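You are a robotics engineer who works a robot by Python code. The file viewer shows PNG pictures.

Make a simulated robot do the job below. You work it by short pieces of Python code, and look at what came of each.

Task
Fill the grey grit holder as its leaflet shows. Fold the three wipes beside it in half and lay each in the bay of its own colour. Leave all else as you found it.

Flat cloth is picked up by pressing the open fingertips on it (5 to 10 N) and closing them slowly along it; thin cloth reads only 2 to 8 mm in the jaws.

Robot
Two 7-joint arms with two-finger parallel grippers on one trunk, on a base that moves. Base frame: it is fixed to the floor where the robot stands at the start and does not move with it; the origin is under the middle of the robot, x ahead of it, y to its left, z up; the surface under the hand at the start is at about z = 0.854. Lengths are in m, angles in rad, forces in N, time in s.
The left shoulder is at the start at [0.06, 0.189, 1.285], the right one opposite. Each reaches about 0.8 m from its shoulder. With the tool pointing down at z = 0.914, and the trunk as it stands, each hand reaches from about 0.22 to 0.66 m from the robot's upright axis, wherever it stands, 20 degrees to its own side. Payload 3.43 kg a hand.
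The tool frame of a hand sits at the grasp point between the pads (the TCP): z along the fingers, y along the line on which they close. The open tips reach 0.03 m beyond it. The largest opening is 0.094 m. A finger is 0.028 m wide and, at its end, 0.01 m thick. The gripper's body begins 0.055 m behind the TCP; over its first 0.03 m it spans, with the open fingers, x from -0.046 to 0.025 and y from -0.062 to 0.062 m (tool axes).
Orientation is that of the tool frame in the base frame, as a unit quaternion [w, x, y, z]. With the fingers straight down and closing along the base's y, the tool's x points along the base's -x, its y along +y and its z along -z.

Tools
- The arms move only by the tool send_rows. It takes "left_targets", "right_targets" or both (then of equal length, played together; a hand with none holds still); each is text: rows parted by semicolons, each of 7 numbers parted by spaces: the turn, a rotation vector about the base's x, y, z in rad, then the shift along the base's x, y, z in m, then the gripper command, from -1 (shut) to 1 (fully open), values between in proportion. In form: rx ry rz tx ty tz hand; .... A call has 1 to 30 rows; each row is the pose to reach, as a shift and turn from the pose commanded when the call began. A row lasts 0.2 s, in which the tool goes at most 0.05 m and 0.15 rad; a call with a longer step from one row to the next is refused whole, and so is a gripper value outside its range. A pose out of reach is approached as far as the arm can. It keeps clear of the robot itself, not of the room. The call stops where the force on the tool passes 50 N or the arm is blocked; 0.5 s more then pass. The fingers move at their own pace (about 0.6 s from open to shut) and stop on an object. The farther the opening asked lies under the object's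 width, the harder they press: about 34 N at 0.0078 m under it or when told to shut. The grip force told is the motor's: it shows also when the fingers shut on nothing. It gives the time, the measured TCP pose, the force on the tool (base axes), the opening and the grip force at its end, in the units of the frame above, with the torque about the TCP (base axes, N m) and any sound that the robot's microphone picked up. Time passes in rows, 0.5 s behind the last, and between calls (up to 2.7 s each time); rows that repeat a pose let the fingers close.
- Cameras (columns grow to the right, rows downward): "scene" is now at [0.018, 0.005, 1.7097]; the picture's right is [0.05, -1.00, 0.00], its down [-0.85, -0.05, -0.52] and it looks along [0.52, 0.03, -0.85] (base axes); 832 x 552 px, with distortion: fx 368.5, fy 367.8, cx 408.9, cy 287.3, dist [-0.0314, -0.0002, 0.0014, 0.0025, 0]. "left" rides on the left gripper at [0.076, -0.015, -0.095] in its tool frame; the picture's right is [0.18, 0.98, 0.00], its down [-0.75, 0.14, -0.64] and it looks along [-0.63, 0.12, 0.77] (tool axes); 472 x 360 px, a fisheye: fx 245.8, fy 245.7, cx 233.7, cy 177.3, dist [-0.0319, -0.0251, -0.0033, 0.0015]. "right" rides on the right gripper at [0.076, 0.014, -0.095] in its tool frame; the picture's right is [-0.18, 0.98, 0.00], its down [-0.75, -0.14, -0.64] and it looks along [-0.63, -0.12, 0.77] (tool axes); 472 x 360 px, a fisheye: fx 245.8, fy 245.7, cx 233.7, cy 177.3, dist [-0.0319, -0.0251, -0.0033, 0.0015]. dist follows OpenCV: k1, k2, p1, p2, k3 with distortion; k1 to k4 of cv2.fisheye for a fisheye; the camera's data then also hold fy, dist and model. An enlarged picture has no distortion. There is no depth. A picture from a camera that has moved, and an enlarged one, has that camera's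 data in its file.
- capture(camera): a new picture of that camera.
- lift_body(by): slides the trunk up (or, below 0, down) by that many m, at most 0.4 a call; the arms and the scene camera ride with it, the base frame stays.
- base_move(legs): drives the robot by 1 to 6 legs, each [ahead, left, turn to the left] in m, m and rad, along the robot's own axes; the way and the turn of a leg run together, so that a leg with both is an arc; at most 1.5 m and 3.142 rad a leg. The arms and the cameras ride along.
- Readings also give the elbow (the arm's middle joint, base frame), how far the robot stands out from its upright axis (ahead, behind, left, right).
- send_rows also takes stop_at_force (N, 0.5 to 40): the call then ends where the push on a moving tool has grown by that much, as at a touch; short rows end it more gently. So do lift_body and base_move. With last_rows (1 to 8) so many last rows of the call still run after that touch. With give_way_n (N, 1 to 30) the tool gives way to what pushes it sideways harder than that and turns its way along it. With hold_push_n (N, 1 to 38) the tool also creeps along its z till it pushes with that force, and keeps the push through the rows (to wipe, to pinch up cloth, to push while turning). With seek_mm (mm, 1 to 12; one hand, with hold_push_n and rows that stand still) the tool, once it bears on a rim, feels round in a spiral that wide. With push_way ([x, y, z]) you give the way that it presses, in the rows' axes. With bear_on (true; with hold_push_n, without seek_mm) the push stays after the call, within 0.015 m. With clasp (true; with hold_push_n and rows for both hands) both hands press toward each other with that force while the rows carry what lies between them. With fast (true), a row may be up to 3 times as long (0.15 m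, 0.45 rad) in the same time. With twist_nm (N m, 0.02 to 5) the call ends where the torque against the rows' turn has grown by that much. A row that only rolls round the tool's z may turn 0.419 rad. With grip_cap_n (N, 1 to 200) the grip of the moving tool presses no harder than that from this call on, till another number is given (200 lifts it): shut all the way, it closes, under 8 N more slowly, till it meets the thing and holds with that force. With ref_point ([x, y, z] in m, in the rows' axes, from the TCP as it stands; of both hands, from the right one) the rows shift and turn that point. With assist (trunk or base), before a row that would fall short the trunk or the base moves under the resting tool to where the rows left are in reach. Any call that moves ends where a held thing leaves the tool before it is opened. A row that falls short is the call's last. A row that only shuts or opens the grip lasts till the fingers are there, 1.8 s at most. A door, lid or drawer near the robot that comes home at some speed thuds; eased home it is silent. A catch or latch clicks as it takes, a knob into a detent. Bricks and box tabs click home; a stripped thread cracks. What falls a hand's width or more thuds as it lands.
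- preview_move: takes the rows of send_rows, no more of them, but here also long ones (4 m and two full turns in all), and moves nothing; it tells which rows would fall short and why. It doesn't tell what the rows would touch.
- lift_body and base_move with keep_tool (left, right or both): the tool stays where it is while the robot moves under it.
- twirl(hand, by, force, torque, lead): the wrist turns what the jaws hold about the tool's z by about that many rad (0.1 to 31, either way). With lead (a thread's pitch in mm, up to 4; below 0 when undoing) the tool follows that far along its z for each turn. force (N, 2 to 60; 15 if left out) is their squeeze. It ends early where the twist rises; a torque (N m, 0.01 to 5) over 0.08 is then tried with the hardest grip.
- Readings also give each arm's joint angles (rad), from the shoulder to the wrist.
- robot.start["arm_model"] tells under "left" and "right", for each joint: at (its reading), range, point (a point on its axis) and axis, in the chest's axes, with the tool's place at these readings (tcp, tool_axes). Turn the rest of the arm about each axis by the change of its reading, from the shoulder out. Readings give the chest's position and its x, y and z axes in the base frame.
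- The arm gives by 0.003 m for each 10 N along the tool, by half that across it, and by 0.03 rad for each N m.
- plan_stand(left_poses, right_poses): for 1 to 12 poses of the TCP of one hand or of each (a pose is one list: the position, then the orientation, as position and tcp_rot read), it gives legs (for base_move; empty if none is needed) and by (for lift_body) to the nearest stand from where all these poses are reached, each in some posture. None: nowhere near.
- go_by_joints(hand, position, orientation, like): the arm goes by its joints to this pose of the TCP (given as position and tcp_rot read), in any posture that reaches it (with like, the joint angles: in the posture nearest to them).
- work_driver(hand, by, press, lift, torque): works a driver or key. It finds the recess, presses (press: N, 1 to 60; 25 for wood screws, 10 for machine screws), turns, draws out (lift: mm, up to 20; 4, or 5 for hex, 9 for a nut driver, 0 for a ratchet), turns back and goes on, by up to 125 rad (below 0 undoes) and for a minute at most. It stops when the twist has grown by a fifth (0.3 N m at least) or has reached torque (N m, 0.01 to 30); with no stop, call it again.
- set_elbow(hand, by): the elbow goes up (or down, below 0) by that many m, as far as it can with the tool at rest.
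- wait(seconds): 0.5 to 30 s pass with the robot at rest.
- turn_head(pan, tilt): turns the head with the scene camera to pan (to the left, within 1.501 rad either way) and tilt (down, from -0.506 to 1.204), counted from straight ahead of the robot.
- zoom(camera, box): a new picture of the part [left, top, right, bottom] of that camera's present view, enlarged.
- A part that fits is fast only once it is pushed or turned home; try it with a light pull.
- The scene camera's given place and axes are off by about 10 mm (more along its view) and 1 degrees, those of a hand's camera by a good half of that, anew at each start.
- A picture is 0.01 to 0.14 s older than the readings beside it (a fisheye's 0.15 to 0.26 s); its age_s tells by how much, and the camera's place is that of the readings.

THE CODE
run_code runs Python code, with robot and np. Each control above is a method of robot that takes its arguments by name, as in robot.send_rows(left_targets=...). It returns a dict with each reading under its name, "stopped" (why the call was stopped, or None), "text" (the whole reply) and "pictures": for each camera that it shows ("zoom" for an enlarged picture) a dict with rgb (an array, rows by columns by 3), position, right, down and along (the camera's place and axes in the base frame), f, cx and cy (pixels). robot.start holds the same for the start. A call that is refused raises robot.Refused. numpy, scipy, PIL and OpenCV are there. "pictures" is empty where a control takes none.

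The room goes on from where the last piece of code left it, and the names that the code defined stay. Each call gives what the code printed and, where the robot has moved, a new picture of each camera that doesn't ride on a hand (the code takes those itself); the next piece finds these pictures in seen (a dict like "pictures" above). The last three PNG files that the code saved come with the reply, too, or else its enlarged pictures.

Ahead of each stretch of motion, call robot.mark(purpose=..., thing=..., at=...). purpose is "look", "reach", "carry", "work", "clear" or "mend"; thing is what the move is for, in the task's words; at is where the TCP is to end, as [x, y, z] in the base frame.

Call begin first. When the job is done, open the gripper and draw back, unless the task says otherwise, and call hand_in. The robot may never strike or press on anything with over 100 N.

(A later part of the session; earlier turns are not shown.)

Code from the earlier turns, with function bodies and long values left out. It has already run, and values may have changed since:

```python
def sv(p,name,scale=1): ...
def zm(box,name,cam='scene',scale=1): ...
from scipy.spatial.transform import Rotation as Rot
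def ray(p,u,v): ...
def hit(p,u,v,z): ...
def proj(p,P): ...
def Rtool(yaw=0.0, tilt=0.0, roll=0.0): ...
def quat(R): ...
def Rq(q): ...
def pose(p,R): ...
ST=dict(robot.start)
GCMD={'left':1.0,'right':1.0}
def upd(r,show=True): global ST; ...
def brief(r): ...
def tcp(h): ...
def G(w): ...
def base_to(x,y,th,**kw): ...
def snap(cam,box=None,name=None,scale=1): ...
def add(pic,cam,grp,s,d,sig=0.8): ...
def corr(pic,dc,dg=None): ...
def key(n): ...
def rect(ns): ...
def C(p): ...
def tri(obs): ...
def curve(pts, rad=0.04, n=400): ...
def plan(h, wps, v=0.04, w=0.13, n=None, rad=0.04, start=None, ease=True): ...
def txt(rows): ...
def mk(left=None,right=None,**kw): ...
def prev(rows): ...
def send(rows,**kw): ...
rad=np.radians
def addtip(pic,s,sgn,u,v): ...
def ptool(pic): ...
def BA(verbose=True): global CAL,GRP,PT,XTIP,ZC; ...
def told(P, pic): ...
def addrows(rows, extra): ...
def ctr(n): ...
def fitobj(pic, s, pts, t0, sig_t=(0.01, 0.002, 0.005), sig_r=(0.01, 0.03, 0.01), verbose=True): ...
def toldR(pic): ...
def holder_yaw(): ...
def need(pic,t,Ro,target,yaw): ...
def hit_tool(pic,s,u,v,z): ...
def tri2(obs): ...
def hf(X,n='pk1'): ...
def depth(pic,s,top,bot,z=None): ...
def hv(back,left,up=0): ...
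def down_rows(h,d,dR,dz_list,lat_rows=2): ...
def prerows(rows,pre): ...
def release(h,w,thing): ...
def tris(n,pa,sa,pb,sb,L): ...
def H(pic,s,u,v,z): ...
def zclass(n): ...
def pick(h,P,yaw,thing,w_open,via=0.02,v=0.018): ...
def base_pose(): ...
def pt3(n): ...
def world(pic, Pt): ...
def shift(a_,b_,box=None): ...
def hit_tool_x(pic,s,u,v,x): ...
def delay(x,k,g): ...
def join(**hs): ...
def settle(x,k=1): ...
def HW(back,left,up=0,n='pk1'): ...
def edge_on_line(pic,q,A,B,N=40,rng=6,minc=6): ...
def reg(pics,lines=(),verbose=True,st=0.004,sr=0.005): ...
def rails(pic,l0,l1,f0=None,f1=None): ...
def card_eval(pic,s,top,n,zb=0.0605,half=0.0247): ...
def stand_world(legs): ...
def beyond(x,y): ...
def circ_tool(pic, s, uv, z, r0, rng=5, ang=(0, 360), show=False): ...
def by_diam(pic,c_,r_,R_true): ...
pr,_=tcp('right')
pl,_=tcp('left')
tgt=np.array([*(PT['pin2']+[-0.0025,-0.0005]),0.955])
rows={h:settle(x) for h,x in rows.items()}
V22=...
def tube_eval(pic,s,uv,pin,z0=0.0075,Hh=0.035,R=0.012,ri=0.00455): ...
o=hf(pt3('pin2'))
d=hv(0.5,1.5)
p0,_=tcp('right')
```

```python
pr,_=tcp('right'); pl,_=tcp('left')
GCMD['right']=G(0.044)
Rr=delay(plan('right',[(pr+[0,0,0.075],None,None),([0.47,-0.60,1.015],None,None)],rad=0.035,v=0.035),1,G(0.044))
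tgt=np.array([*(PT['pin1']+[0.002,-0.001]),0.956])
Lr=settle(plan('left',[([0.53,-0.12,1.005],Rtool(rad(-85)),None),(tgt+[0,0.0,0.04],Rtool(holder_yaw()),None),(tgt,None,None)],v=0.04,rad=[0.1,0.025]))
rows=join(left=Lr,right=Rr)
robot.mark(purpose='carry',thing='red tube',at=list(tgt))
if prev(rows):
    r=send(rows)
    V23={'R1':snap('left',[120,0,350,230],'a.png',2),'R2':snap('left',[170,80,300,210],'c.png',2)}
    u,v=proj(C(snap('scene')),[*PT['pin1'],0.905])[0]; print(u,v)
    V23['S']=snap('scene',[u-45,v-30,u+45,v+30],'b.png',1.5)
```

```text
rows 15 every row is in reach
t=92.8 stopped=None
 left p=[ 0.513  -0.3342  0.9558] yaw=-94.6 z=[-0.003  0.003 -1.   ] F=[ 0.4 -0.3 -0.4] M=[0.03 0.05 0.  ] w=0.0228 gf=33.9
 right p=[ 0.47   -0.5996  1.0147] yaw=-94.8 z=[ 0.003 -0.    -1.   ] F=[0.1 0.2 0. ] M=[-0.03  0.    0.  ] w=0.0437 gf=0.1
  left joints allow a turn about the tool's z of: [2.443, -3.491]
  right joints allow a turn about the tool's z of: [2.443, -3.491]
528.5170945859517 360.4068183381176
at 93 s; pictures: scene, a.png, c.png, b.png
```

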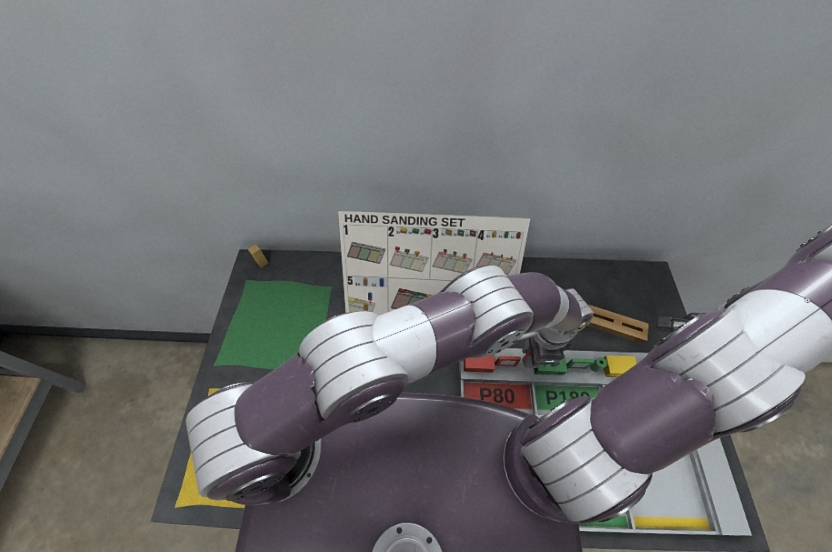

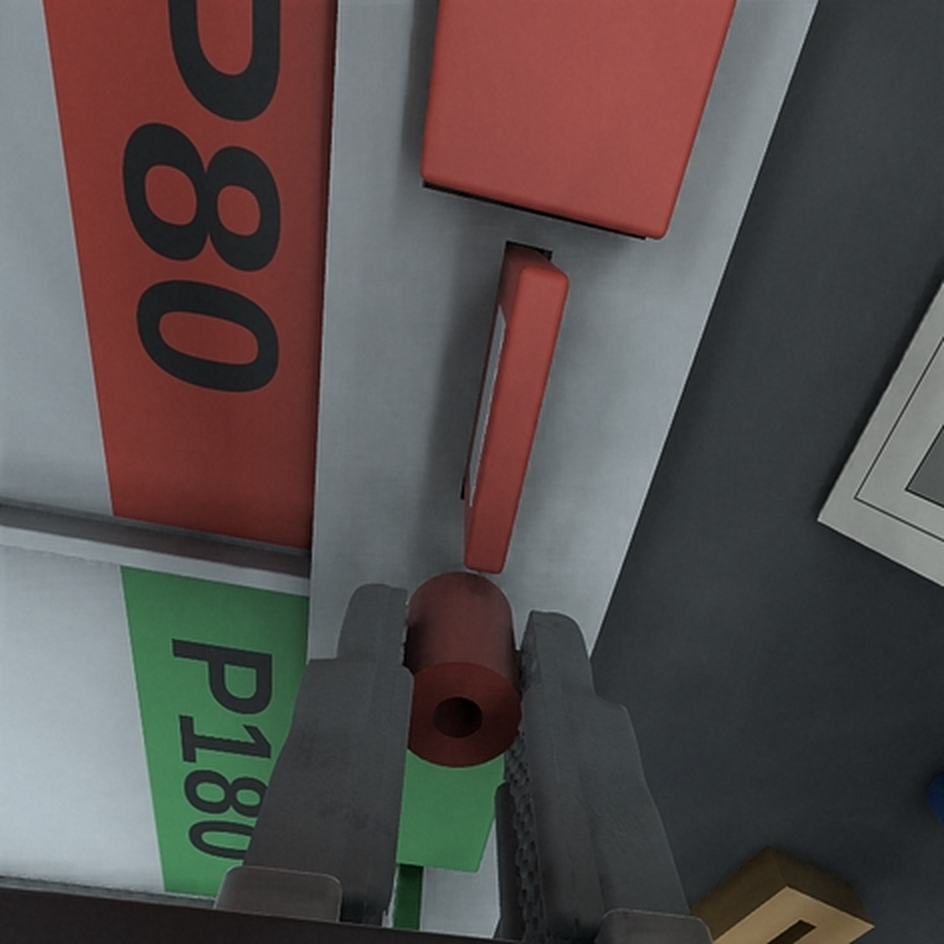

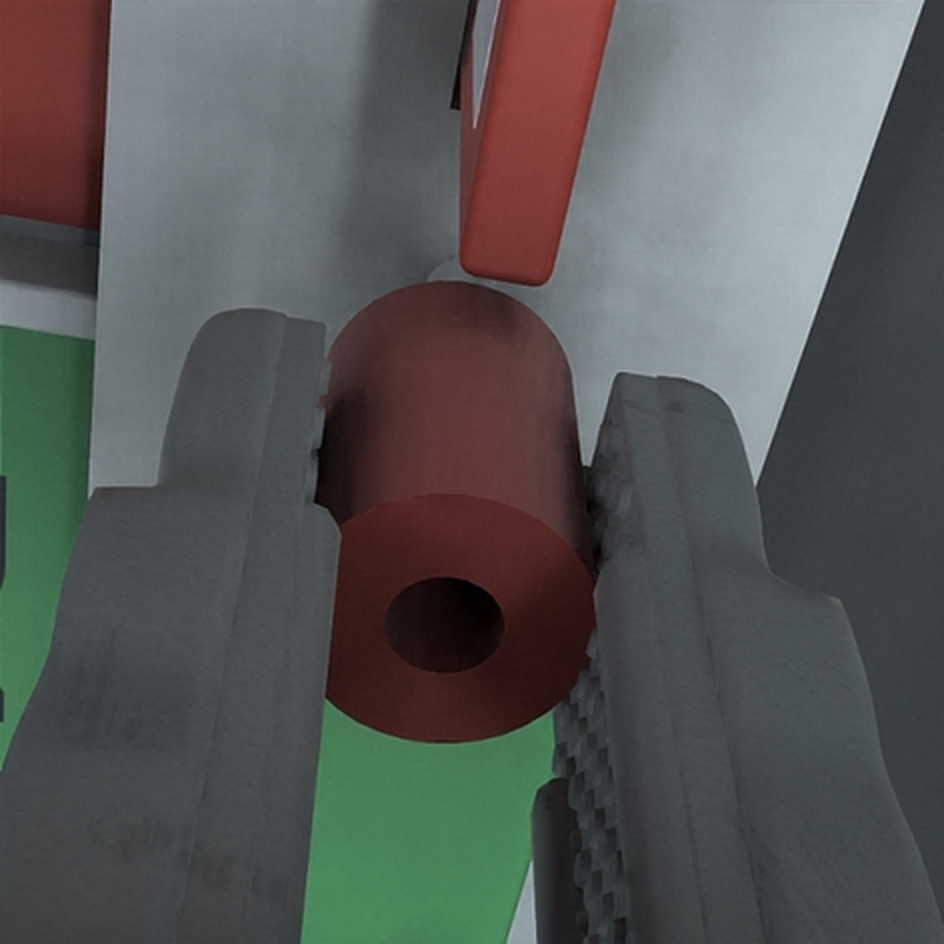

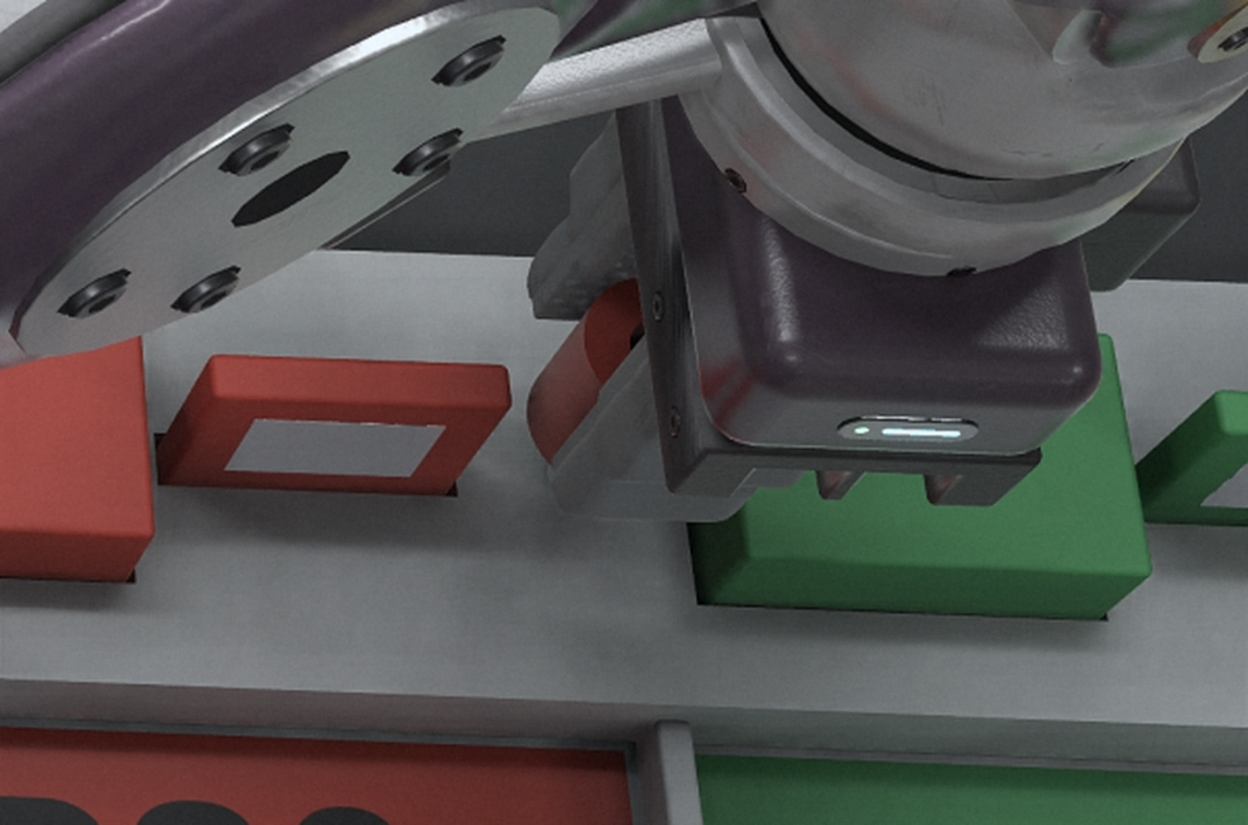

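```python
reg([(V23['R1'],2,dict(pk1_fr=(423,187),pk1_br=(645,239),sl1_fl=(506,241),sl1_bl=(552,251),sl1_fr=(460,497),leafR=(817,520),k_fl=(790,886),k_bl=(875,927))),(V23['R2'],2,dict(sl1_fr=(449,108)))],rails(V23['R1'],-10,-120,-15,-115))
tube_eval(V23['R2'],2,(444,625),'pin1')
reg([(V23['S'],1.5,dict(sl1_fr=(457,496),sl1_fl=(158,485),sl1_bl=(155,433),pk1_fr=(136,583),pk2_fl=(697,604),pk2_fr=(1108,620)))],st=0.002,sr=0.003)
o=hf(pt3('pin1'))
for up in(0.033,0.035): print(up,(hf(H(V23['S'],1.5,527,412,ZC['rail']+up))-o).round(1), (hf(H(V23['S'],1.5,584,345,ZC['rail']+up+0.035))-o).round(1))
```

```text
left reg [-1.3  2.9 -2.3  2.1  2.6  0.1] pt res [-0.  -0.2 -0.4  0.2  0.6 -0.6 -0.4  0.4  0.1  0.7  0.   0.  -2.1  0.2  0.1 -0.2  0.7 -0.2] edges 32 med 0.02
hole [ 2.6076 -1.1809  7.5   ] 9.215232149631339 outer near/far 14.58540236320958 -9.344569274773795 d 23.929971637983375
top [ 2.4037 -1.1465  7.7979] bottom [ 2.8902 -1.3646 42.7979] r 11.876047226266218 48
rel pin: top [-1.5  4.2 45.6] bottom [-1.9  4.9 10.6]
scene reg [ 0.2  0.   0.4  0.2 -0.3 -0.3] pt res [ 0.2  0.2 -0.4 -0.5  0.   0.6 -0.2 -0.4  0.7  0.2 -0.4 -0.2] edges 0 med 0.00
0.033 [-0.8 16.1  9.5] [-1.6 15.9 44.5]
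0.035 [-1.5 16.7 11.5] [-2.3 16.5 46.5]
at 93 s; pictures: none, as the robot has not moved
```

```python
d=hv(1.7,-4.4)
p0,_=tcp('left')
robot.mark(purpose='carry',thing='red tube',at=list(p0+d+[0,0,-0.034]))
r=send(down_rows('left',d,[0,0,0],[1.5,2,3,2.5,2.5,3,4,4.5,4.5,3,2.5,2,1.5,1.5],lat_rows=2),stop_at_force=4)
print('moved',(tcp('left')[0]-p0)*1000, d*1000)
p=snap('left',[170,80,300,210],'a.png',1); p=snap('scene',[483,330,573,390],'b.png',1)
```

```text
t=96.0 stopped=stopped in row 14 (left hand): the force on the tool changed by as much as was asked; the commanded pose now lies on the row's line, as far along as the tool got
 left p=[ 0.515  -0.3392  0.9223] yaw=-94.6 z=[-0.003  0.003 -1.   ] F=[-0.4  0.   0.3] M=[ 0.04 -0.03  0.  ] w=0.0228 gf=33.4
 right p=[ 0.4701 -0.5996  1.0146] yaw=-94.8 z=[ 0.003 -0.    -1.   ] F=[0.1 0.3 0.1] M=[-0.05  0.01  0.  ] w=0.0437 gf=0.0
  left joints allow a turn about the tool's z of: [2.443, -3.491]
  stopped in row 14 (left hand): the force on the tool changed by as much as was asked; the commanded pose now lies on the row's line, as far along as the tool got
moved [  2.   -5.  -33.5] [ 1.3206 -4.5284  0.    ]
at 96 s; pictures: scene, a.png, b.png
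```

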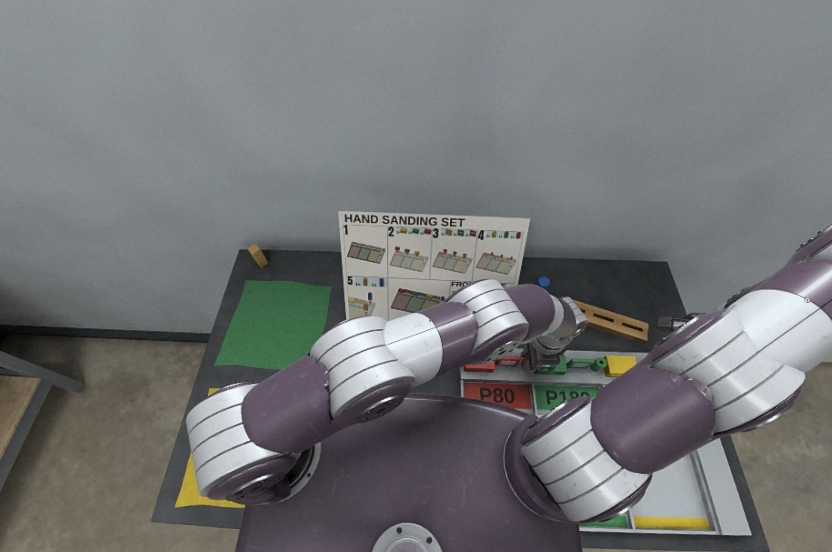

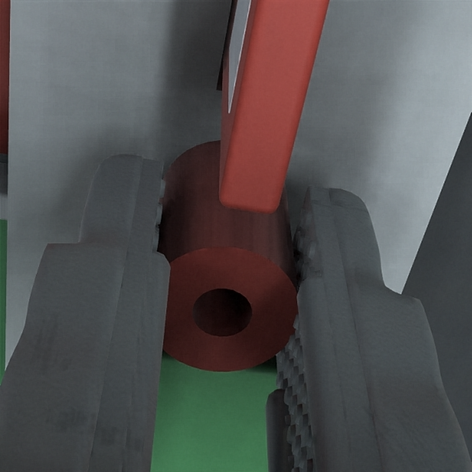

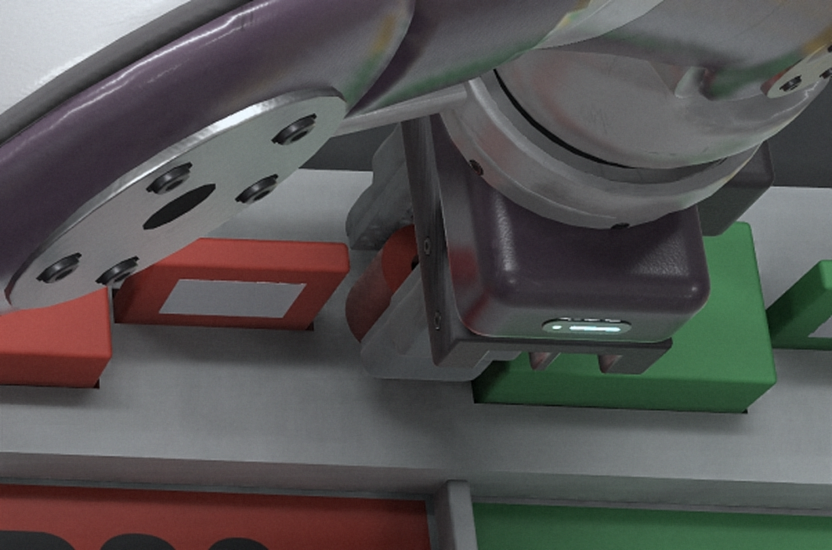

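```python
pr,_=tcp('right'); pl,_=tcp('left')
GCMD['left']=G(0.044)
Lr=delay(plan('left',[(pl+[0,0,0.09],None,None),([0.57,0.05,1.03],Rtool(rad(-25)),None),([0.63,0.42,1.03],Rtool(rad(35)),G(0.05))],rad=[0.04,0.15],v=0.047,w=0.14),1,G(0.044))
tgt=np.array([*(PT['ytube']+[-0.003,-0.001]),0.945])
Rr=settle(delay(plan('right',[([0.53,-0.22,1.02],Rtool(rad(-35)),None),(tgt+[0,-0.01,0.05],Rtool(rad(5)),G(0.046)),(tgt,None,None)],v=0.045,w=0.14,rad=[0.15,0.035]),5,G(0.044)))
rows=join(left=Lr,right=Rr)
robot.mark(purpose='reach',thing='yellow tube',at=list(tgt))
if prev(rows):
    r=send(rows)
    V24={'R':snap('right',[150,40,320,210],'a.png',2),'S':snap('scene',[450,330,710,420],'b.png',1.5)}
```

```text
rows 26 every row is in reach
t=102.7 stopped=None
 left p=[0.63   0.4211 1.0303] yaw=34.7 z=[ 0.     0.006 -1.   ] F=[ 0.1 -0.1 -0.6] M=[0.02 0.02 0.  ] w=0.0498 gf=0.1
 right p=[0.5554 0.148  0.9452] yaw=4.7 z=[ 0.002  0.    -1.   ] F=[0.2 0.2 0.3] M=[-0.02  0.01  0.  ] w=0.0467 gf=0.0
  left joints allow a turn about the tool's z of: [2.793, -2.967]
  right joints allow a turn about the tool's z of: [2.094, -3.84]
at 103 s; pictures: scene, a.png, b.png
```

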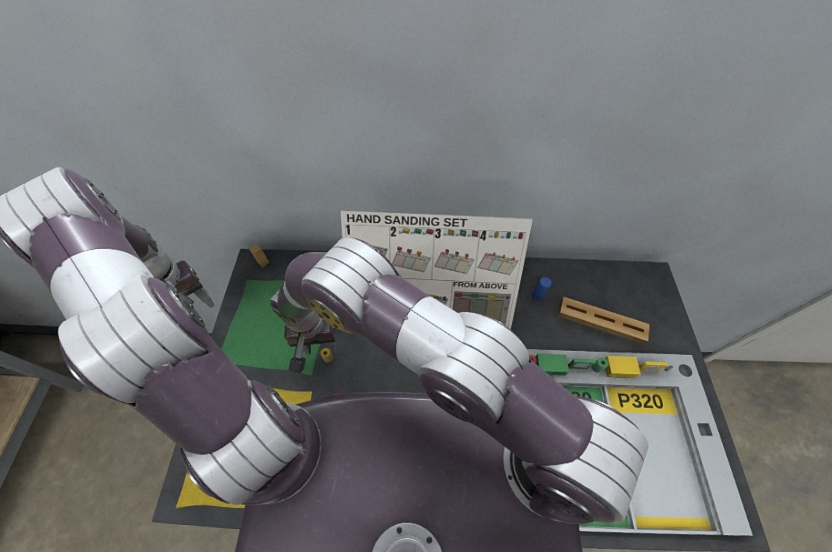

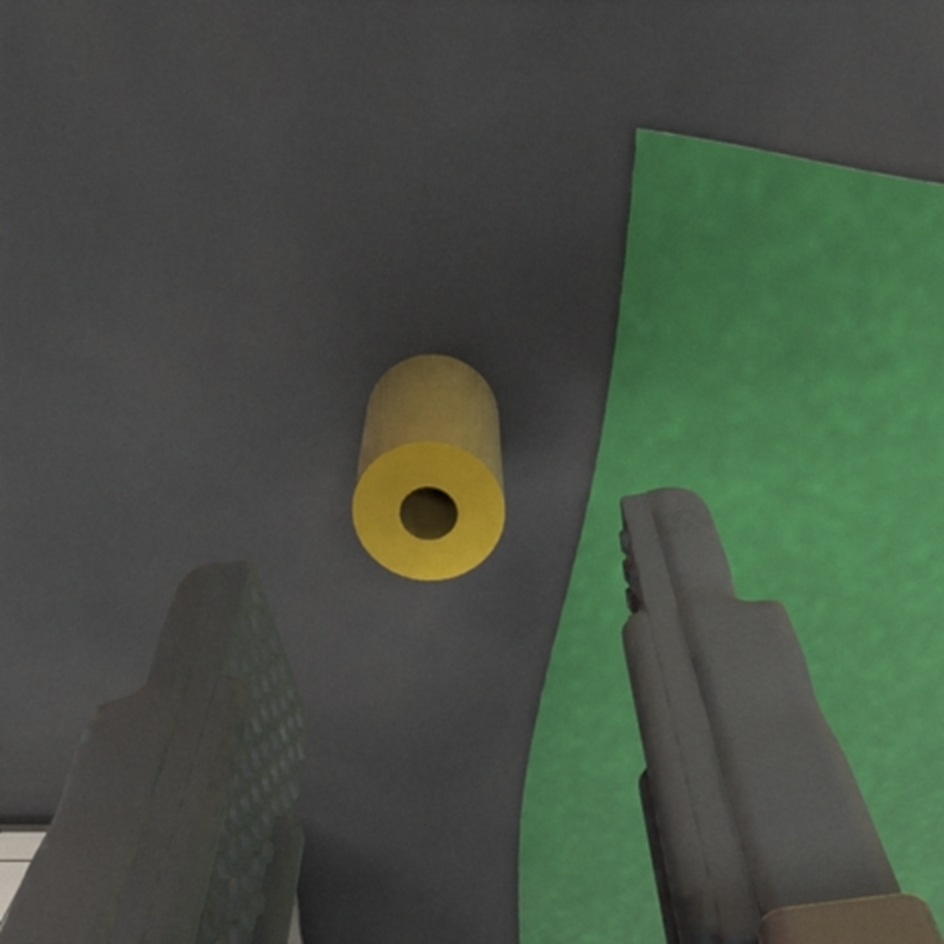

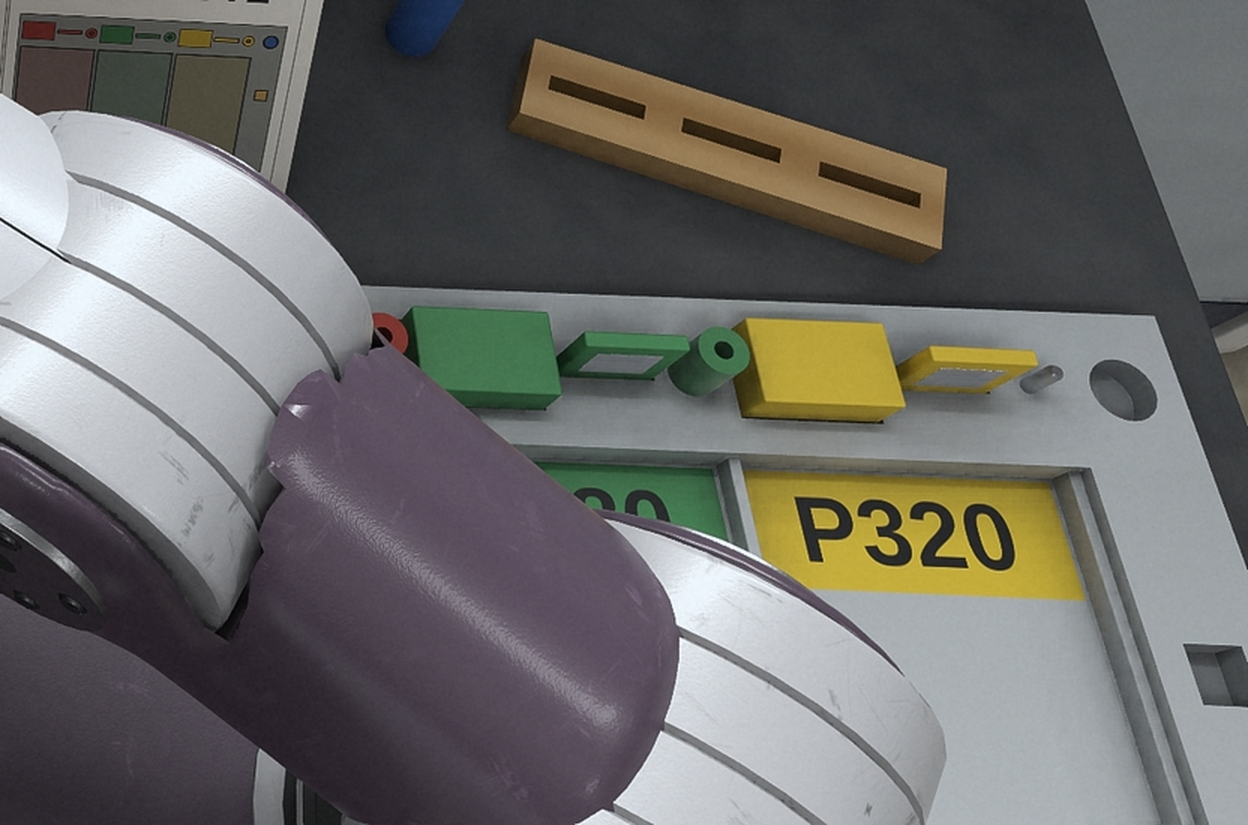

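```python
pic=V24['R']; p_,R_=ptool(pic); c_,r_,n=circ_tool(pic,2,(429,513),p_[2]-0.8884,0.012); print(c_*1000,r_*2000); c_=by_diam(pic,c_,r_,0.01195)
P=p_+R_@c_+[0,0,0.007]; print(P)
r=pick('right',P,rad(5),'yellow tube',0.046,via=0.03)
CS=rect(['s_f','s_l','s_b','s_r'])
if 0.02<ST['right_gripper_width']<0.025:
    pr,_=tcp('right')
    tgt=np.array([*(PT['pin3']+[-0.001,0.001]),0.956])
    Rr=settle(plan('right',[(pr+[-0.01,-0.01,0.10],None,None),([0.52,-0.28,1.01],Rtool(rad(-48)),None),(tgt+[0,0,0.045],Rtool(holder_yaw()),None),(tgt,None,None)],v=0.046,w=0.14,rad=[0.05,0.15,0.03]))
    RS=Rtool(rad(44),rad(15)); ts=np.array([*(CS+[0.002,0.0]),0.905])-0.015*RS[:,2]
    hov=ts-0.05*RS[:,2]
    Lr=settle(delay(plan('left',[(hov-0.04*RS[:,2],RS,None),(hov,None,None)],v=0.03,rad=0.03),8,GCMD['left']))
    rows=join(left=Lr,right=Rr)
    prev(mk(left=[(ts,RS,None)]))
    robot.mark(purpose='carry',thing='yellow tube',at=list(tgt))
    if prev(rows):
        r=send(rows)
        V25={'R1':snap('right',[120,0,350,230],'a.png',2),'R2':snap('right',[170,80,300,210],'b.png',2),'L':snap('left',[150,40,320,210],'c.png',2)}
```

```text
[ 1.5801 -4.0997 56.8   ] 23.706018780815803
[0.5549 0.1437 0.8941]
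t=104.8 stopped=None
 left p=[0.6301 0.4212 1.0301] yaw=34.7 z=[ 0.     0.006 -1.   ] F=[ 0.  -0.3 -0.5] M=[ 0.05 -0.01  0.  ] w=0.0498 gf=0.0
 right p=[0.5552 0.1427 0.894 ] yaw=5.2 z=[-0.002  0.002 -1.   ] F=[0.3 0.  0.3] M=[0.   0.02 0.  ] w=0.0224 gf=34.0
  left_mean force: [0.15, -0.34, -0.31]
  right_mean force: [0.3, 0.12, 0.48]
  right joints allow a turn about the tool's z of: [2.094, -3.84]
s_f [0.8555 0.3567] e1 0.0238 @43.3  e2 0.0239 @-46.7
rows 8 every row is in reach
rows 23 every row is in reach
t=110.4 stopped=None
 left p=[0.845  0.3445 0.9678] yaw=43.9 z=[ 0.185  0.177 -0.967] F=[ 0.1 -0.3 -0.5] M=[ 0.06 -0.01  0.01] w=0.0498 gf=0.0
 right p=[ 0.4822 -0.6626  0.9558] yaw=-94.8 z=[ 0.     0.003 -1.   ] F=[0.1 0.1 0.1] M=[-0.02  0.    0.  ] w=0.0224 gf=33.5
  left joints allow a turn about the tool's z of: [3.491, -2.443]
  right joints allow a turn about the tool's z of: [2.443, -3.491]
at 110 s; pictures: scene, a.png, b.png, c.png
```

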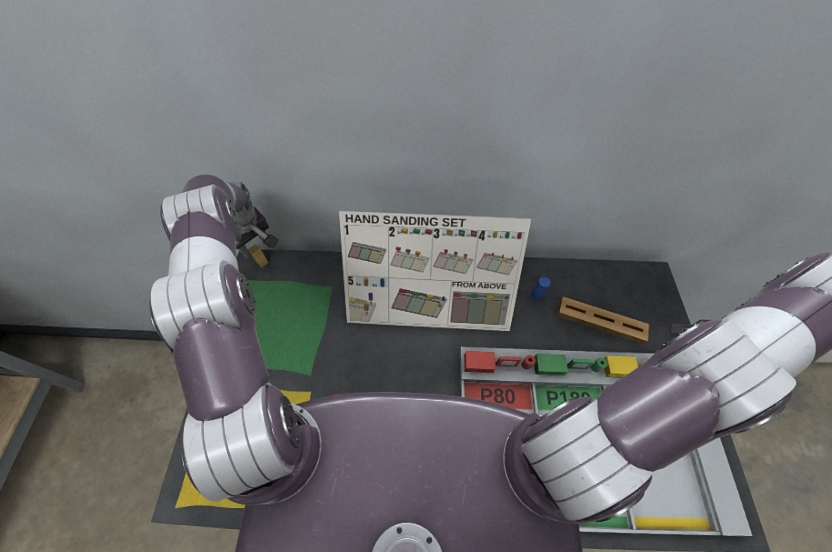

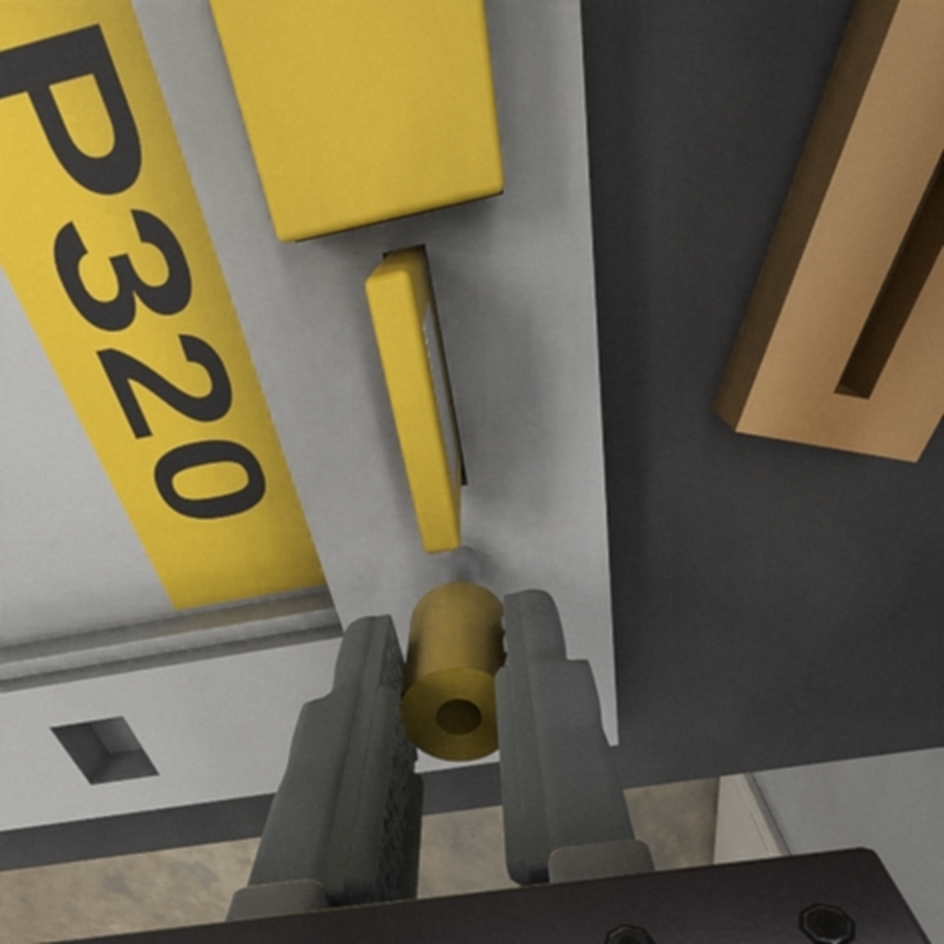

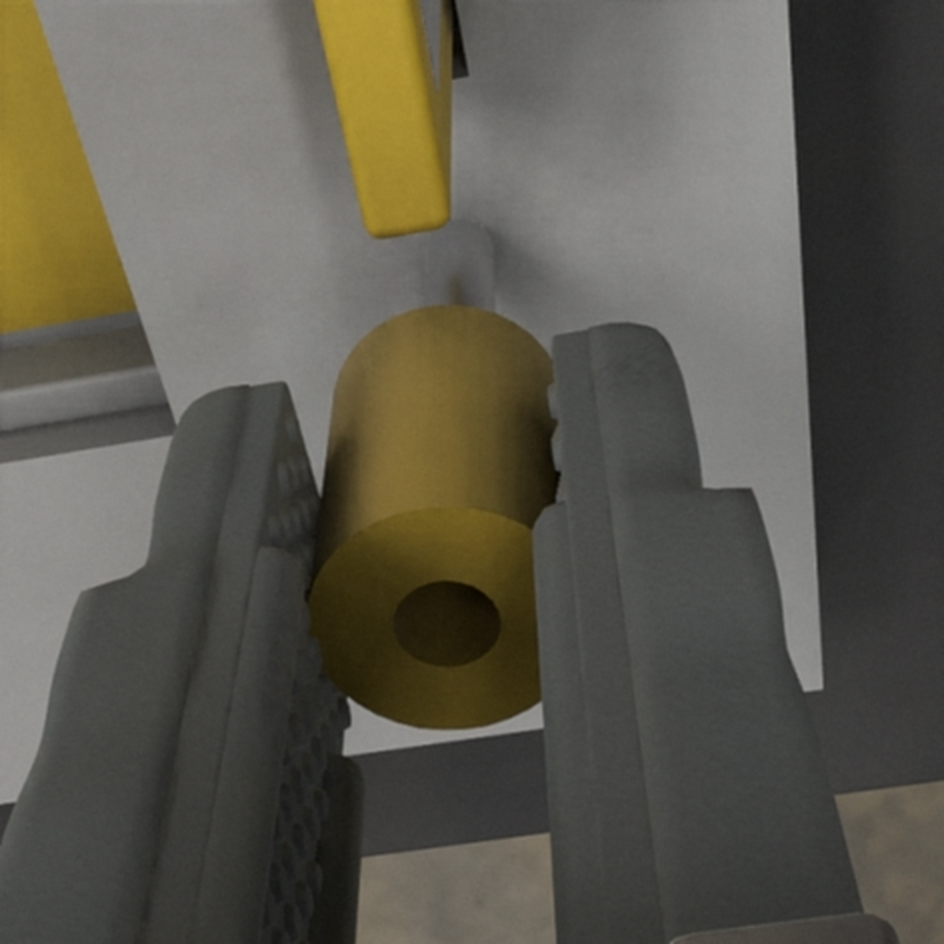

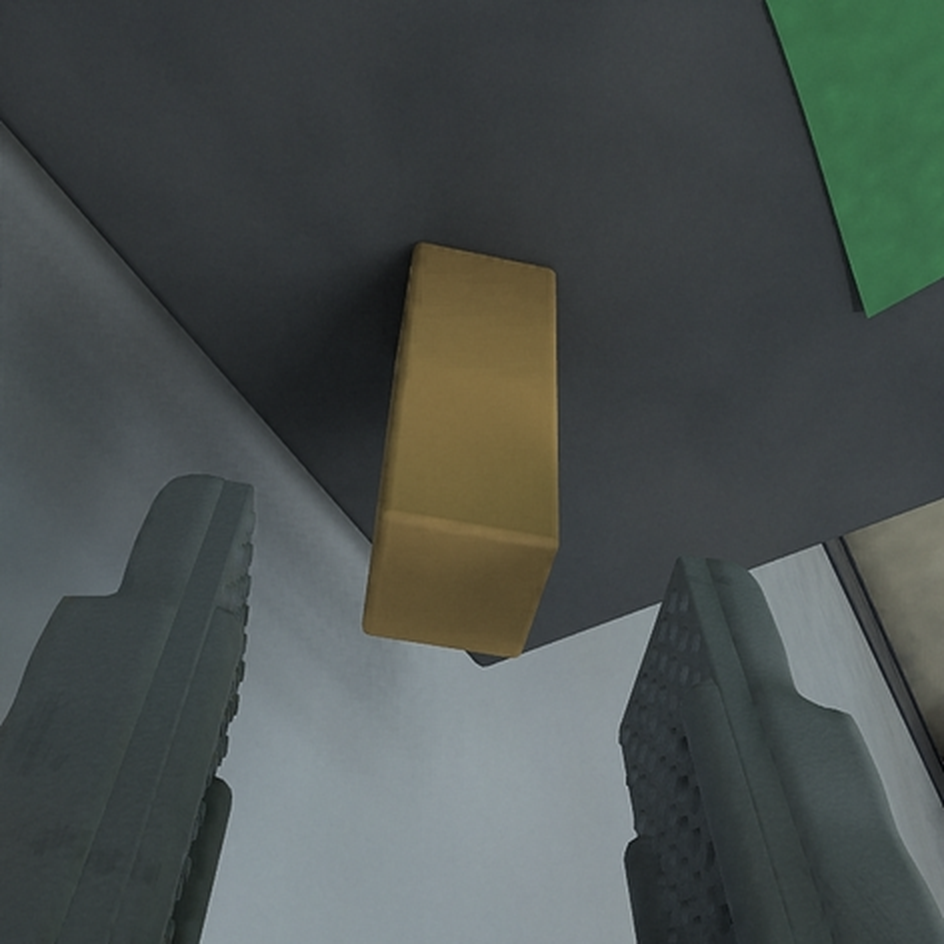

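```python
reg([(V25['R1'],2,dict(pk3_br=(504,194),pk3_fr=(295,242),sl3_fl=(383,253),sl3_bl=(426,244),sl3_br=(468,484),rail_br=(617,745),sq_fl=(49,727),sq_bl=(123,716),sq_br=(159,775),sq_fr=(91,785),k_fr=(736,431))),(V25['R2'],2,dict(sl3_br=(469,76),rail_br=(823,689)))],rails(V25['R1'],-335,-510,-345,-440))
tube_eval(V25['R2'],2,(447,623),'pin3',z0=0.0085)
add(V25['L'],'left','L25',2,dict(s_f=(558,548),s_l=(519,659),s_b=(363,633),s_r=(382,513),s_f0=(555,268),s_r0=(415,240),gw_bl=(868,317)),1.0) if False else None
reg([(V25['L'],2,dict(s_f=(558,548),s_l=(519,659),s_b=(363,633),s_r=(382,513),s_f0=(555,268),s_r0=(415,240),gw_bl=(868,317)))])
print({n:PT[n] for n in('s_f','s_l','s_b','s_r')})
```

```text
right reg [-0.8 -1.1  0.  -5.4 -0.4  0.8] pt res [-0.3 -0.2  0.9 -0.5  0.1 -0.   0.1  0.1 -0.1  0.3  0.2 -0.1  0.4  0.6 -0.2  0.2  0.6  0.1  0.2  0.   0.6  0.6 -0.4 -0.5 -0.5  0.2] edges 31 med 0.02
hole [-0.1168  0.2493  8.5   ] 9.268428486370462 outer near/far 11.900283696309689 -12.111922149514353 d 24.012205845824045
top [-0.0635  0.2577  8.4428] bottom [ 0.5878  0.4155 43.4428] r 11.947494030878799 48
rel pin: top [-1.5 -1.8 47.8] bottom [-1.3 -1.2 12.8]
left reg [-2.6 -2.1 -4.1  5.6  3.   2.4] pt res [-0.4 -1.5 -0.3 -0.1 -0.5  0.9  0.4  0.6 -0.2  0.3  0.8 -0.2  0.2  0. ] edges 0 med 0.00
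{'s_f': array([0.8387, 0.3572]), 's_l': array([0.8559, 0.3735]), 's_b': array([0.8724, 0.3562]), 's_r': array([0.8549, 0.3398])}
at 110 s; pictures: none, as the robot has not moved
```

```python
d=hv(1.0,1.6)
p0,_=tcp('right')
robot.mark(purpose='carry',thing='yellow tube',at=list(p0+d+[0,0,-0.036]))
r=send(down_rows('right',d,[0,0,0],[2,3.5,3.5,2.5,2.5,3,4,4.5,4.5,3,2.5,2,1.5,1.5],lat_rows=2),stop_at_force=4)
print('moved',(tcp('right')[0]-p0)*1000, d*1000)
p=snap('right',[170,80,300,210],'a.png',1)
Ps=told([*CS,0.905],V25['L']); print(Ps,np.degrees(Rot.from_matrix(toldR(V25['L'])).as_rotvec()))
```

```text
t=113.6 stopped=stopped in row 14 (right hand): the force on the tool changed by as much as was asked; the commanded pose now lies on the row's line, as far along as the tool got
 left p=[0.8451 0.3444 0.968 ] yaw=43.9 z=[ 0.185  0.177 -0.967] F=[-0.4 -0.4 -0.5] M=[ 0.08 -0.08  0.01] w=0.0498 gf=0.0
 right p=[ 0.4834 -0.6612  0.9202] yaw=-94.8 z=[ 0.     0.003 -1.   ] F=[ 0.6 -1.3  0.9] M=[-0.06  0.02  0.01] w=0.0224 gf=33.8
  right joints allow a turn about the tool's z of: [2.443, -3.491]
  stopped in row 14 (right hand): the force on the tool changed by as much as was asked; the commanded pose now lies on the row's line, as far along as the tool got
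moved [  1.2   1.4 -35.6] [1.1321 1.5094 0.    ]
[0.8587 0.3579 0.9088] [-0.3204 -0.1743 -0.1365]
at 114 s; pictures: scene, a.png
```

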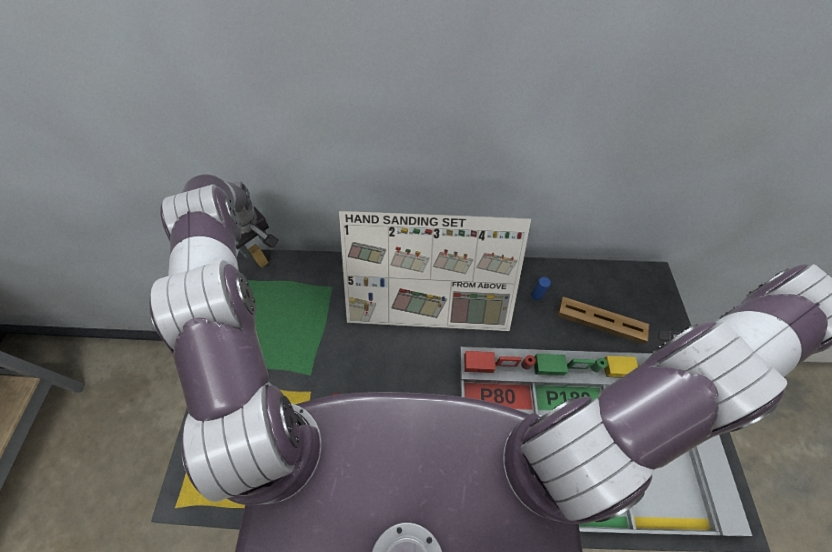

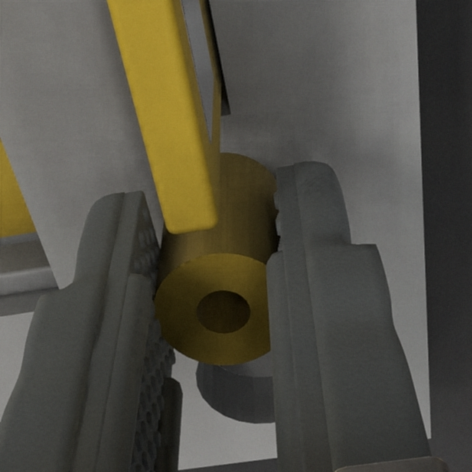

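```python
pr,_=tcp('right')
RS=Rtool(rad(43.5),rad(15)); ts=Ps-0.015*RS[:,2]+0.0005*RS[:,1]
Lr=plan('left',[(ts-0.03*RS[:,2],RS,None),(ts,None,None)],v=0.013,rad=0.01)
GCMD['right']=G(0.044)
tgt=np.array([0.711,-0.412,0.972])
Rr=settle(delay(plan('right',[(pr+[0,0,0.08],None,None),(tgt+[-0.03,-0.04,0.025],Rtool(rad(-32)),G(0.052)),(tgt,Rtool(rad(-25)),None)],rad=0.04,v=0.04),1,G(0.044)))
Lr=settle(Lr,1); Lc=np.tile(Lr[-1],(len(Rr)-len(Lr),1)); Lc[:,6]=-1; Lr=np.vstack([Lr,Lc])
rows=join(left=Lr,right=Rr)
robot.mark(purpose='reach',thing='square stick (left hand), blue cylinder (right hand)',at=list(ts))
if prev(rows):
    r=send(rows)
    V26={'R':snap('right',[150,40,320,210],'a.png',2),'L':snap('left',[150,50,320,220],'b.png',2)}
```

```text
rows 16 every row is in reach
t=117.8 stopped=None
 left p=[0.8557 0.3564 0.9235] yaw=43.4 z=[ 0.192  0.177 -0.965] F=[ 0.5  0.  -0.2] M=[-0.05 -0.12 -0.02] w=0.0232 gf=32.9
 right p=[ 0.711  -0.4117  0.9717] yaw=-24.8 z=[ 0.001 -0.004 -1.   ] F=[0.1 0.  0.1] M=[-0.01 -0.01  0.  ] w=0.0524 gf=0.0
  left joints allow a turn about the tool's z of: [3.491, -2.443]
  right joints allow a turn about the tool's z of: [2.967, -2.967]
at 118 s; pictures: scene, a.png, b.png
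```

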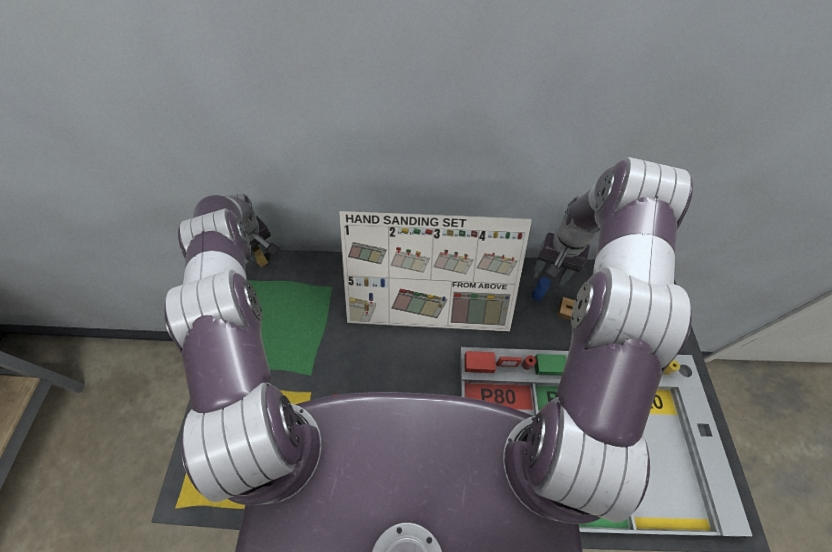

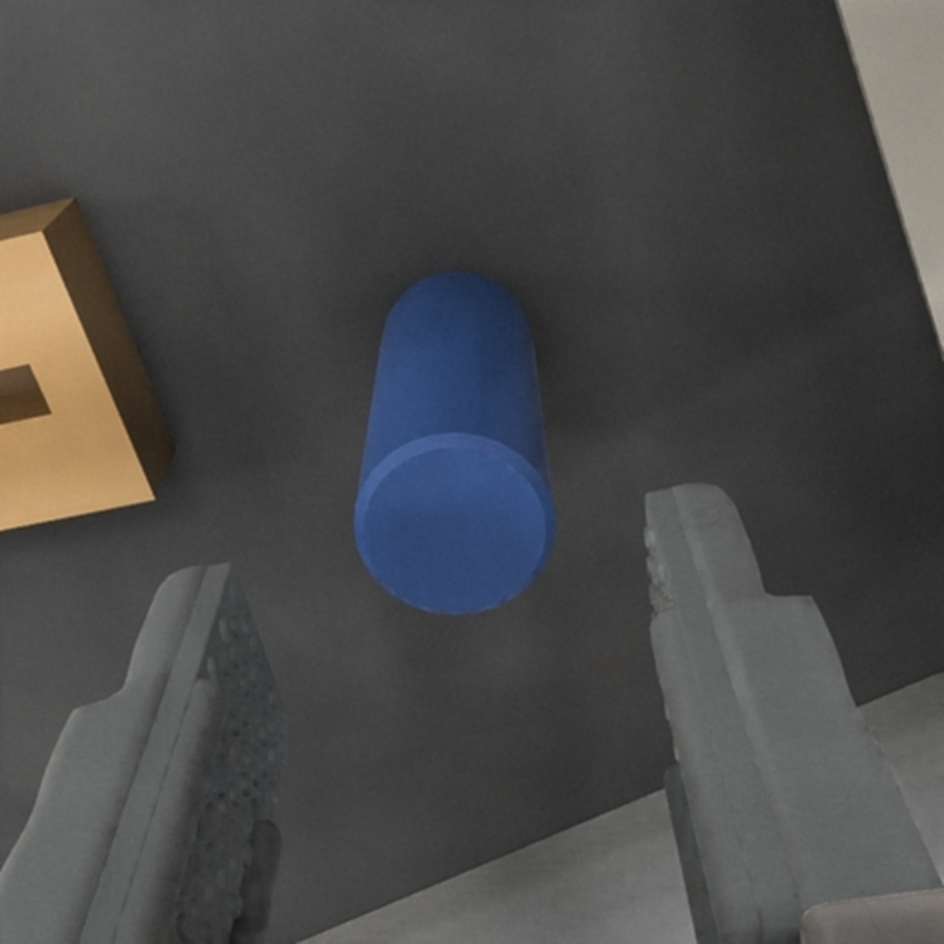

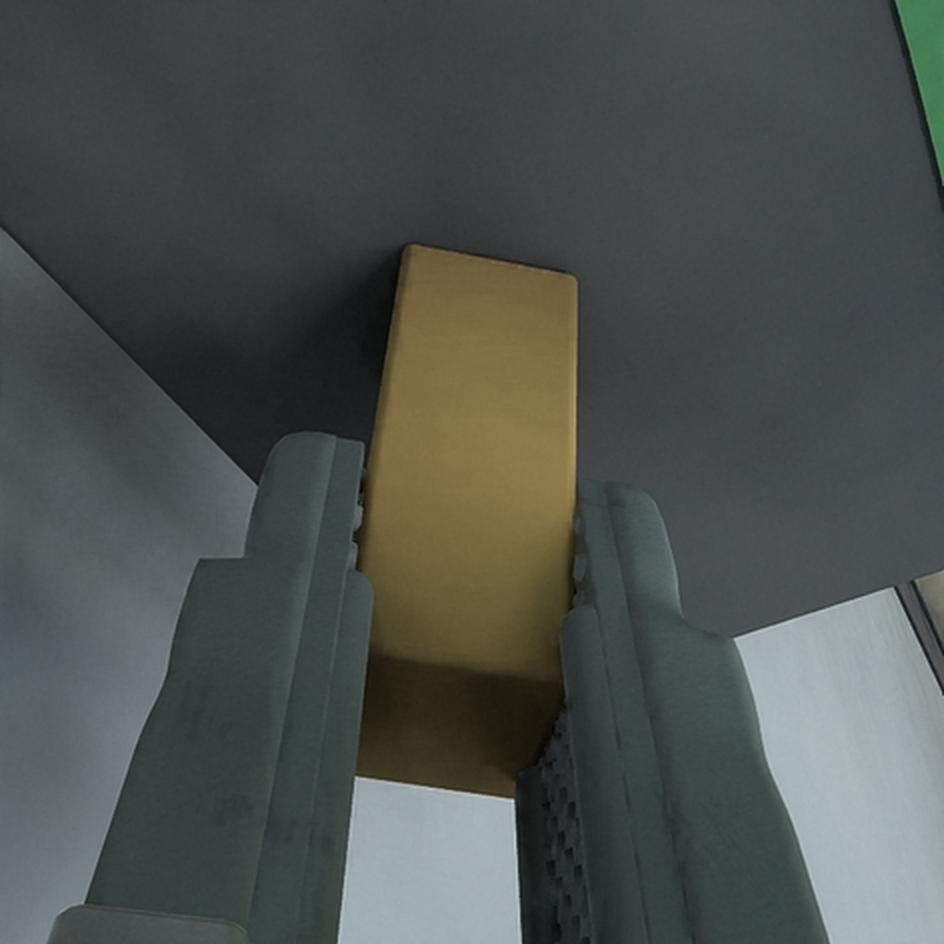

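```python
pic=V26['R']; p_,R_=ptool(pic); c_,r_,n=circ_tool(pic,2,(455,524),p_[2]-0.9215,0.015,rng=3); print(c_*1000,r_*2000,n); c_=by_diam(pic,c_,r_,0.015)
P=p_+R_@c_; print(P); P[2]=np.clip(P[2],0.918,0.924)+0.005
r=pick('right',P,rad(-25),'blue cylinder',0.052,via=0.028)
if 0.026<ST['right_gripper_width']<0.032:
    pr,_=tcp('right'); pl,_=tcp('left')
    tgt=np.array([*(PT['hole']+[-0.0005,0.002]),0.963])
    Rr=settle(plan('right',[(pr+[0,-0.005,0.09],None,None),(pr+[-0.06,-0.10,0.095],Rtool(rad(-42)),None),(tgt+[0,0,0.055],Rtool(holder_yaw()),None),(tgt,None,None)],v=0.04,w=0.14,rad=[0.04,0.06,0.03]))
    Lr=plan('left',[(pl+[-0.015,-0.01,0.09],None,None),([0.58,0.18,1.03],Rtool(rad(0),rad(15)),None),([0.52,-0.12,1.03],Rtool(rad(-60),rad(15)),None)],v=0.045,w=0.14,rad=[0.04,0.1])
    rows=join(left=Lr,right=Rr)
    robot.mark(purpose='carry',thing='blue cylinder',at=list(tgt))
    if prev(rows):
        r=send(rows)
        V27={'R1':snap('right',[120,0,350,230],'a.png',2),'R2':snap('right',[170,60,300,200],'b.png',2)}
```

```text
[ 1.9537  0.7195 50.2   ] 30.25700117566901 48
[ 0.709  -0.41    0.9228]
t=119.5 stopped=None
 left p=[0.8553 0.3565 0.9235] yaw=43.4 z=[ 0.192  0.177 -0.965] F=[0.  0.2 0.2] M=[-0.01 -0.08 -0.01] w=0.0232 gf=33.4
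 right p=[ 0.7085 -0.4105  0.9281] yaw=-25.3 z=[ 0.003  0.003 -1.   ] F=[ 0.1 -1.   2.4] M=[-0.13  0.04 -0.01] w=0.0285 gf=34.3
  left_mean force: [0.06, 0.1, 0.13]
  right_mean force: [0.06, 0.17, 0.63]
  right joints allow a turn about the tool's z of: [2.967, -2.967]
rows 18 every row is in reach
t=124.3 stopped=None
 left p=[ 0.5196 -0.1214  1.0304] yaw=-59.6 z=[ 0.133 -0.223 -0.966] F=[ 0.1 -0.4 -0.8] M=[0.04 0.01 0.  ] w=0.0232 gf=33.1
 right p=[ 0.4783 -0.7081  0.962 ] yaw=-94.6 z=[-0.    -0.003 -1.   ] F=[0.  0.5 0.1] M=[-0.05  0.   -0.01] w=0.0285 gf=34.1
  left joints allow a turn about the tool's z of: [5.585, -2.967]
  right joints allow a turn about the tool's z of: [2.443, -3.491]
at 124 s; pictures: scene, a.png, b.png
```

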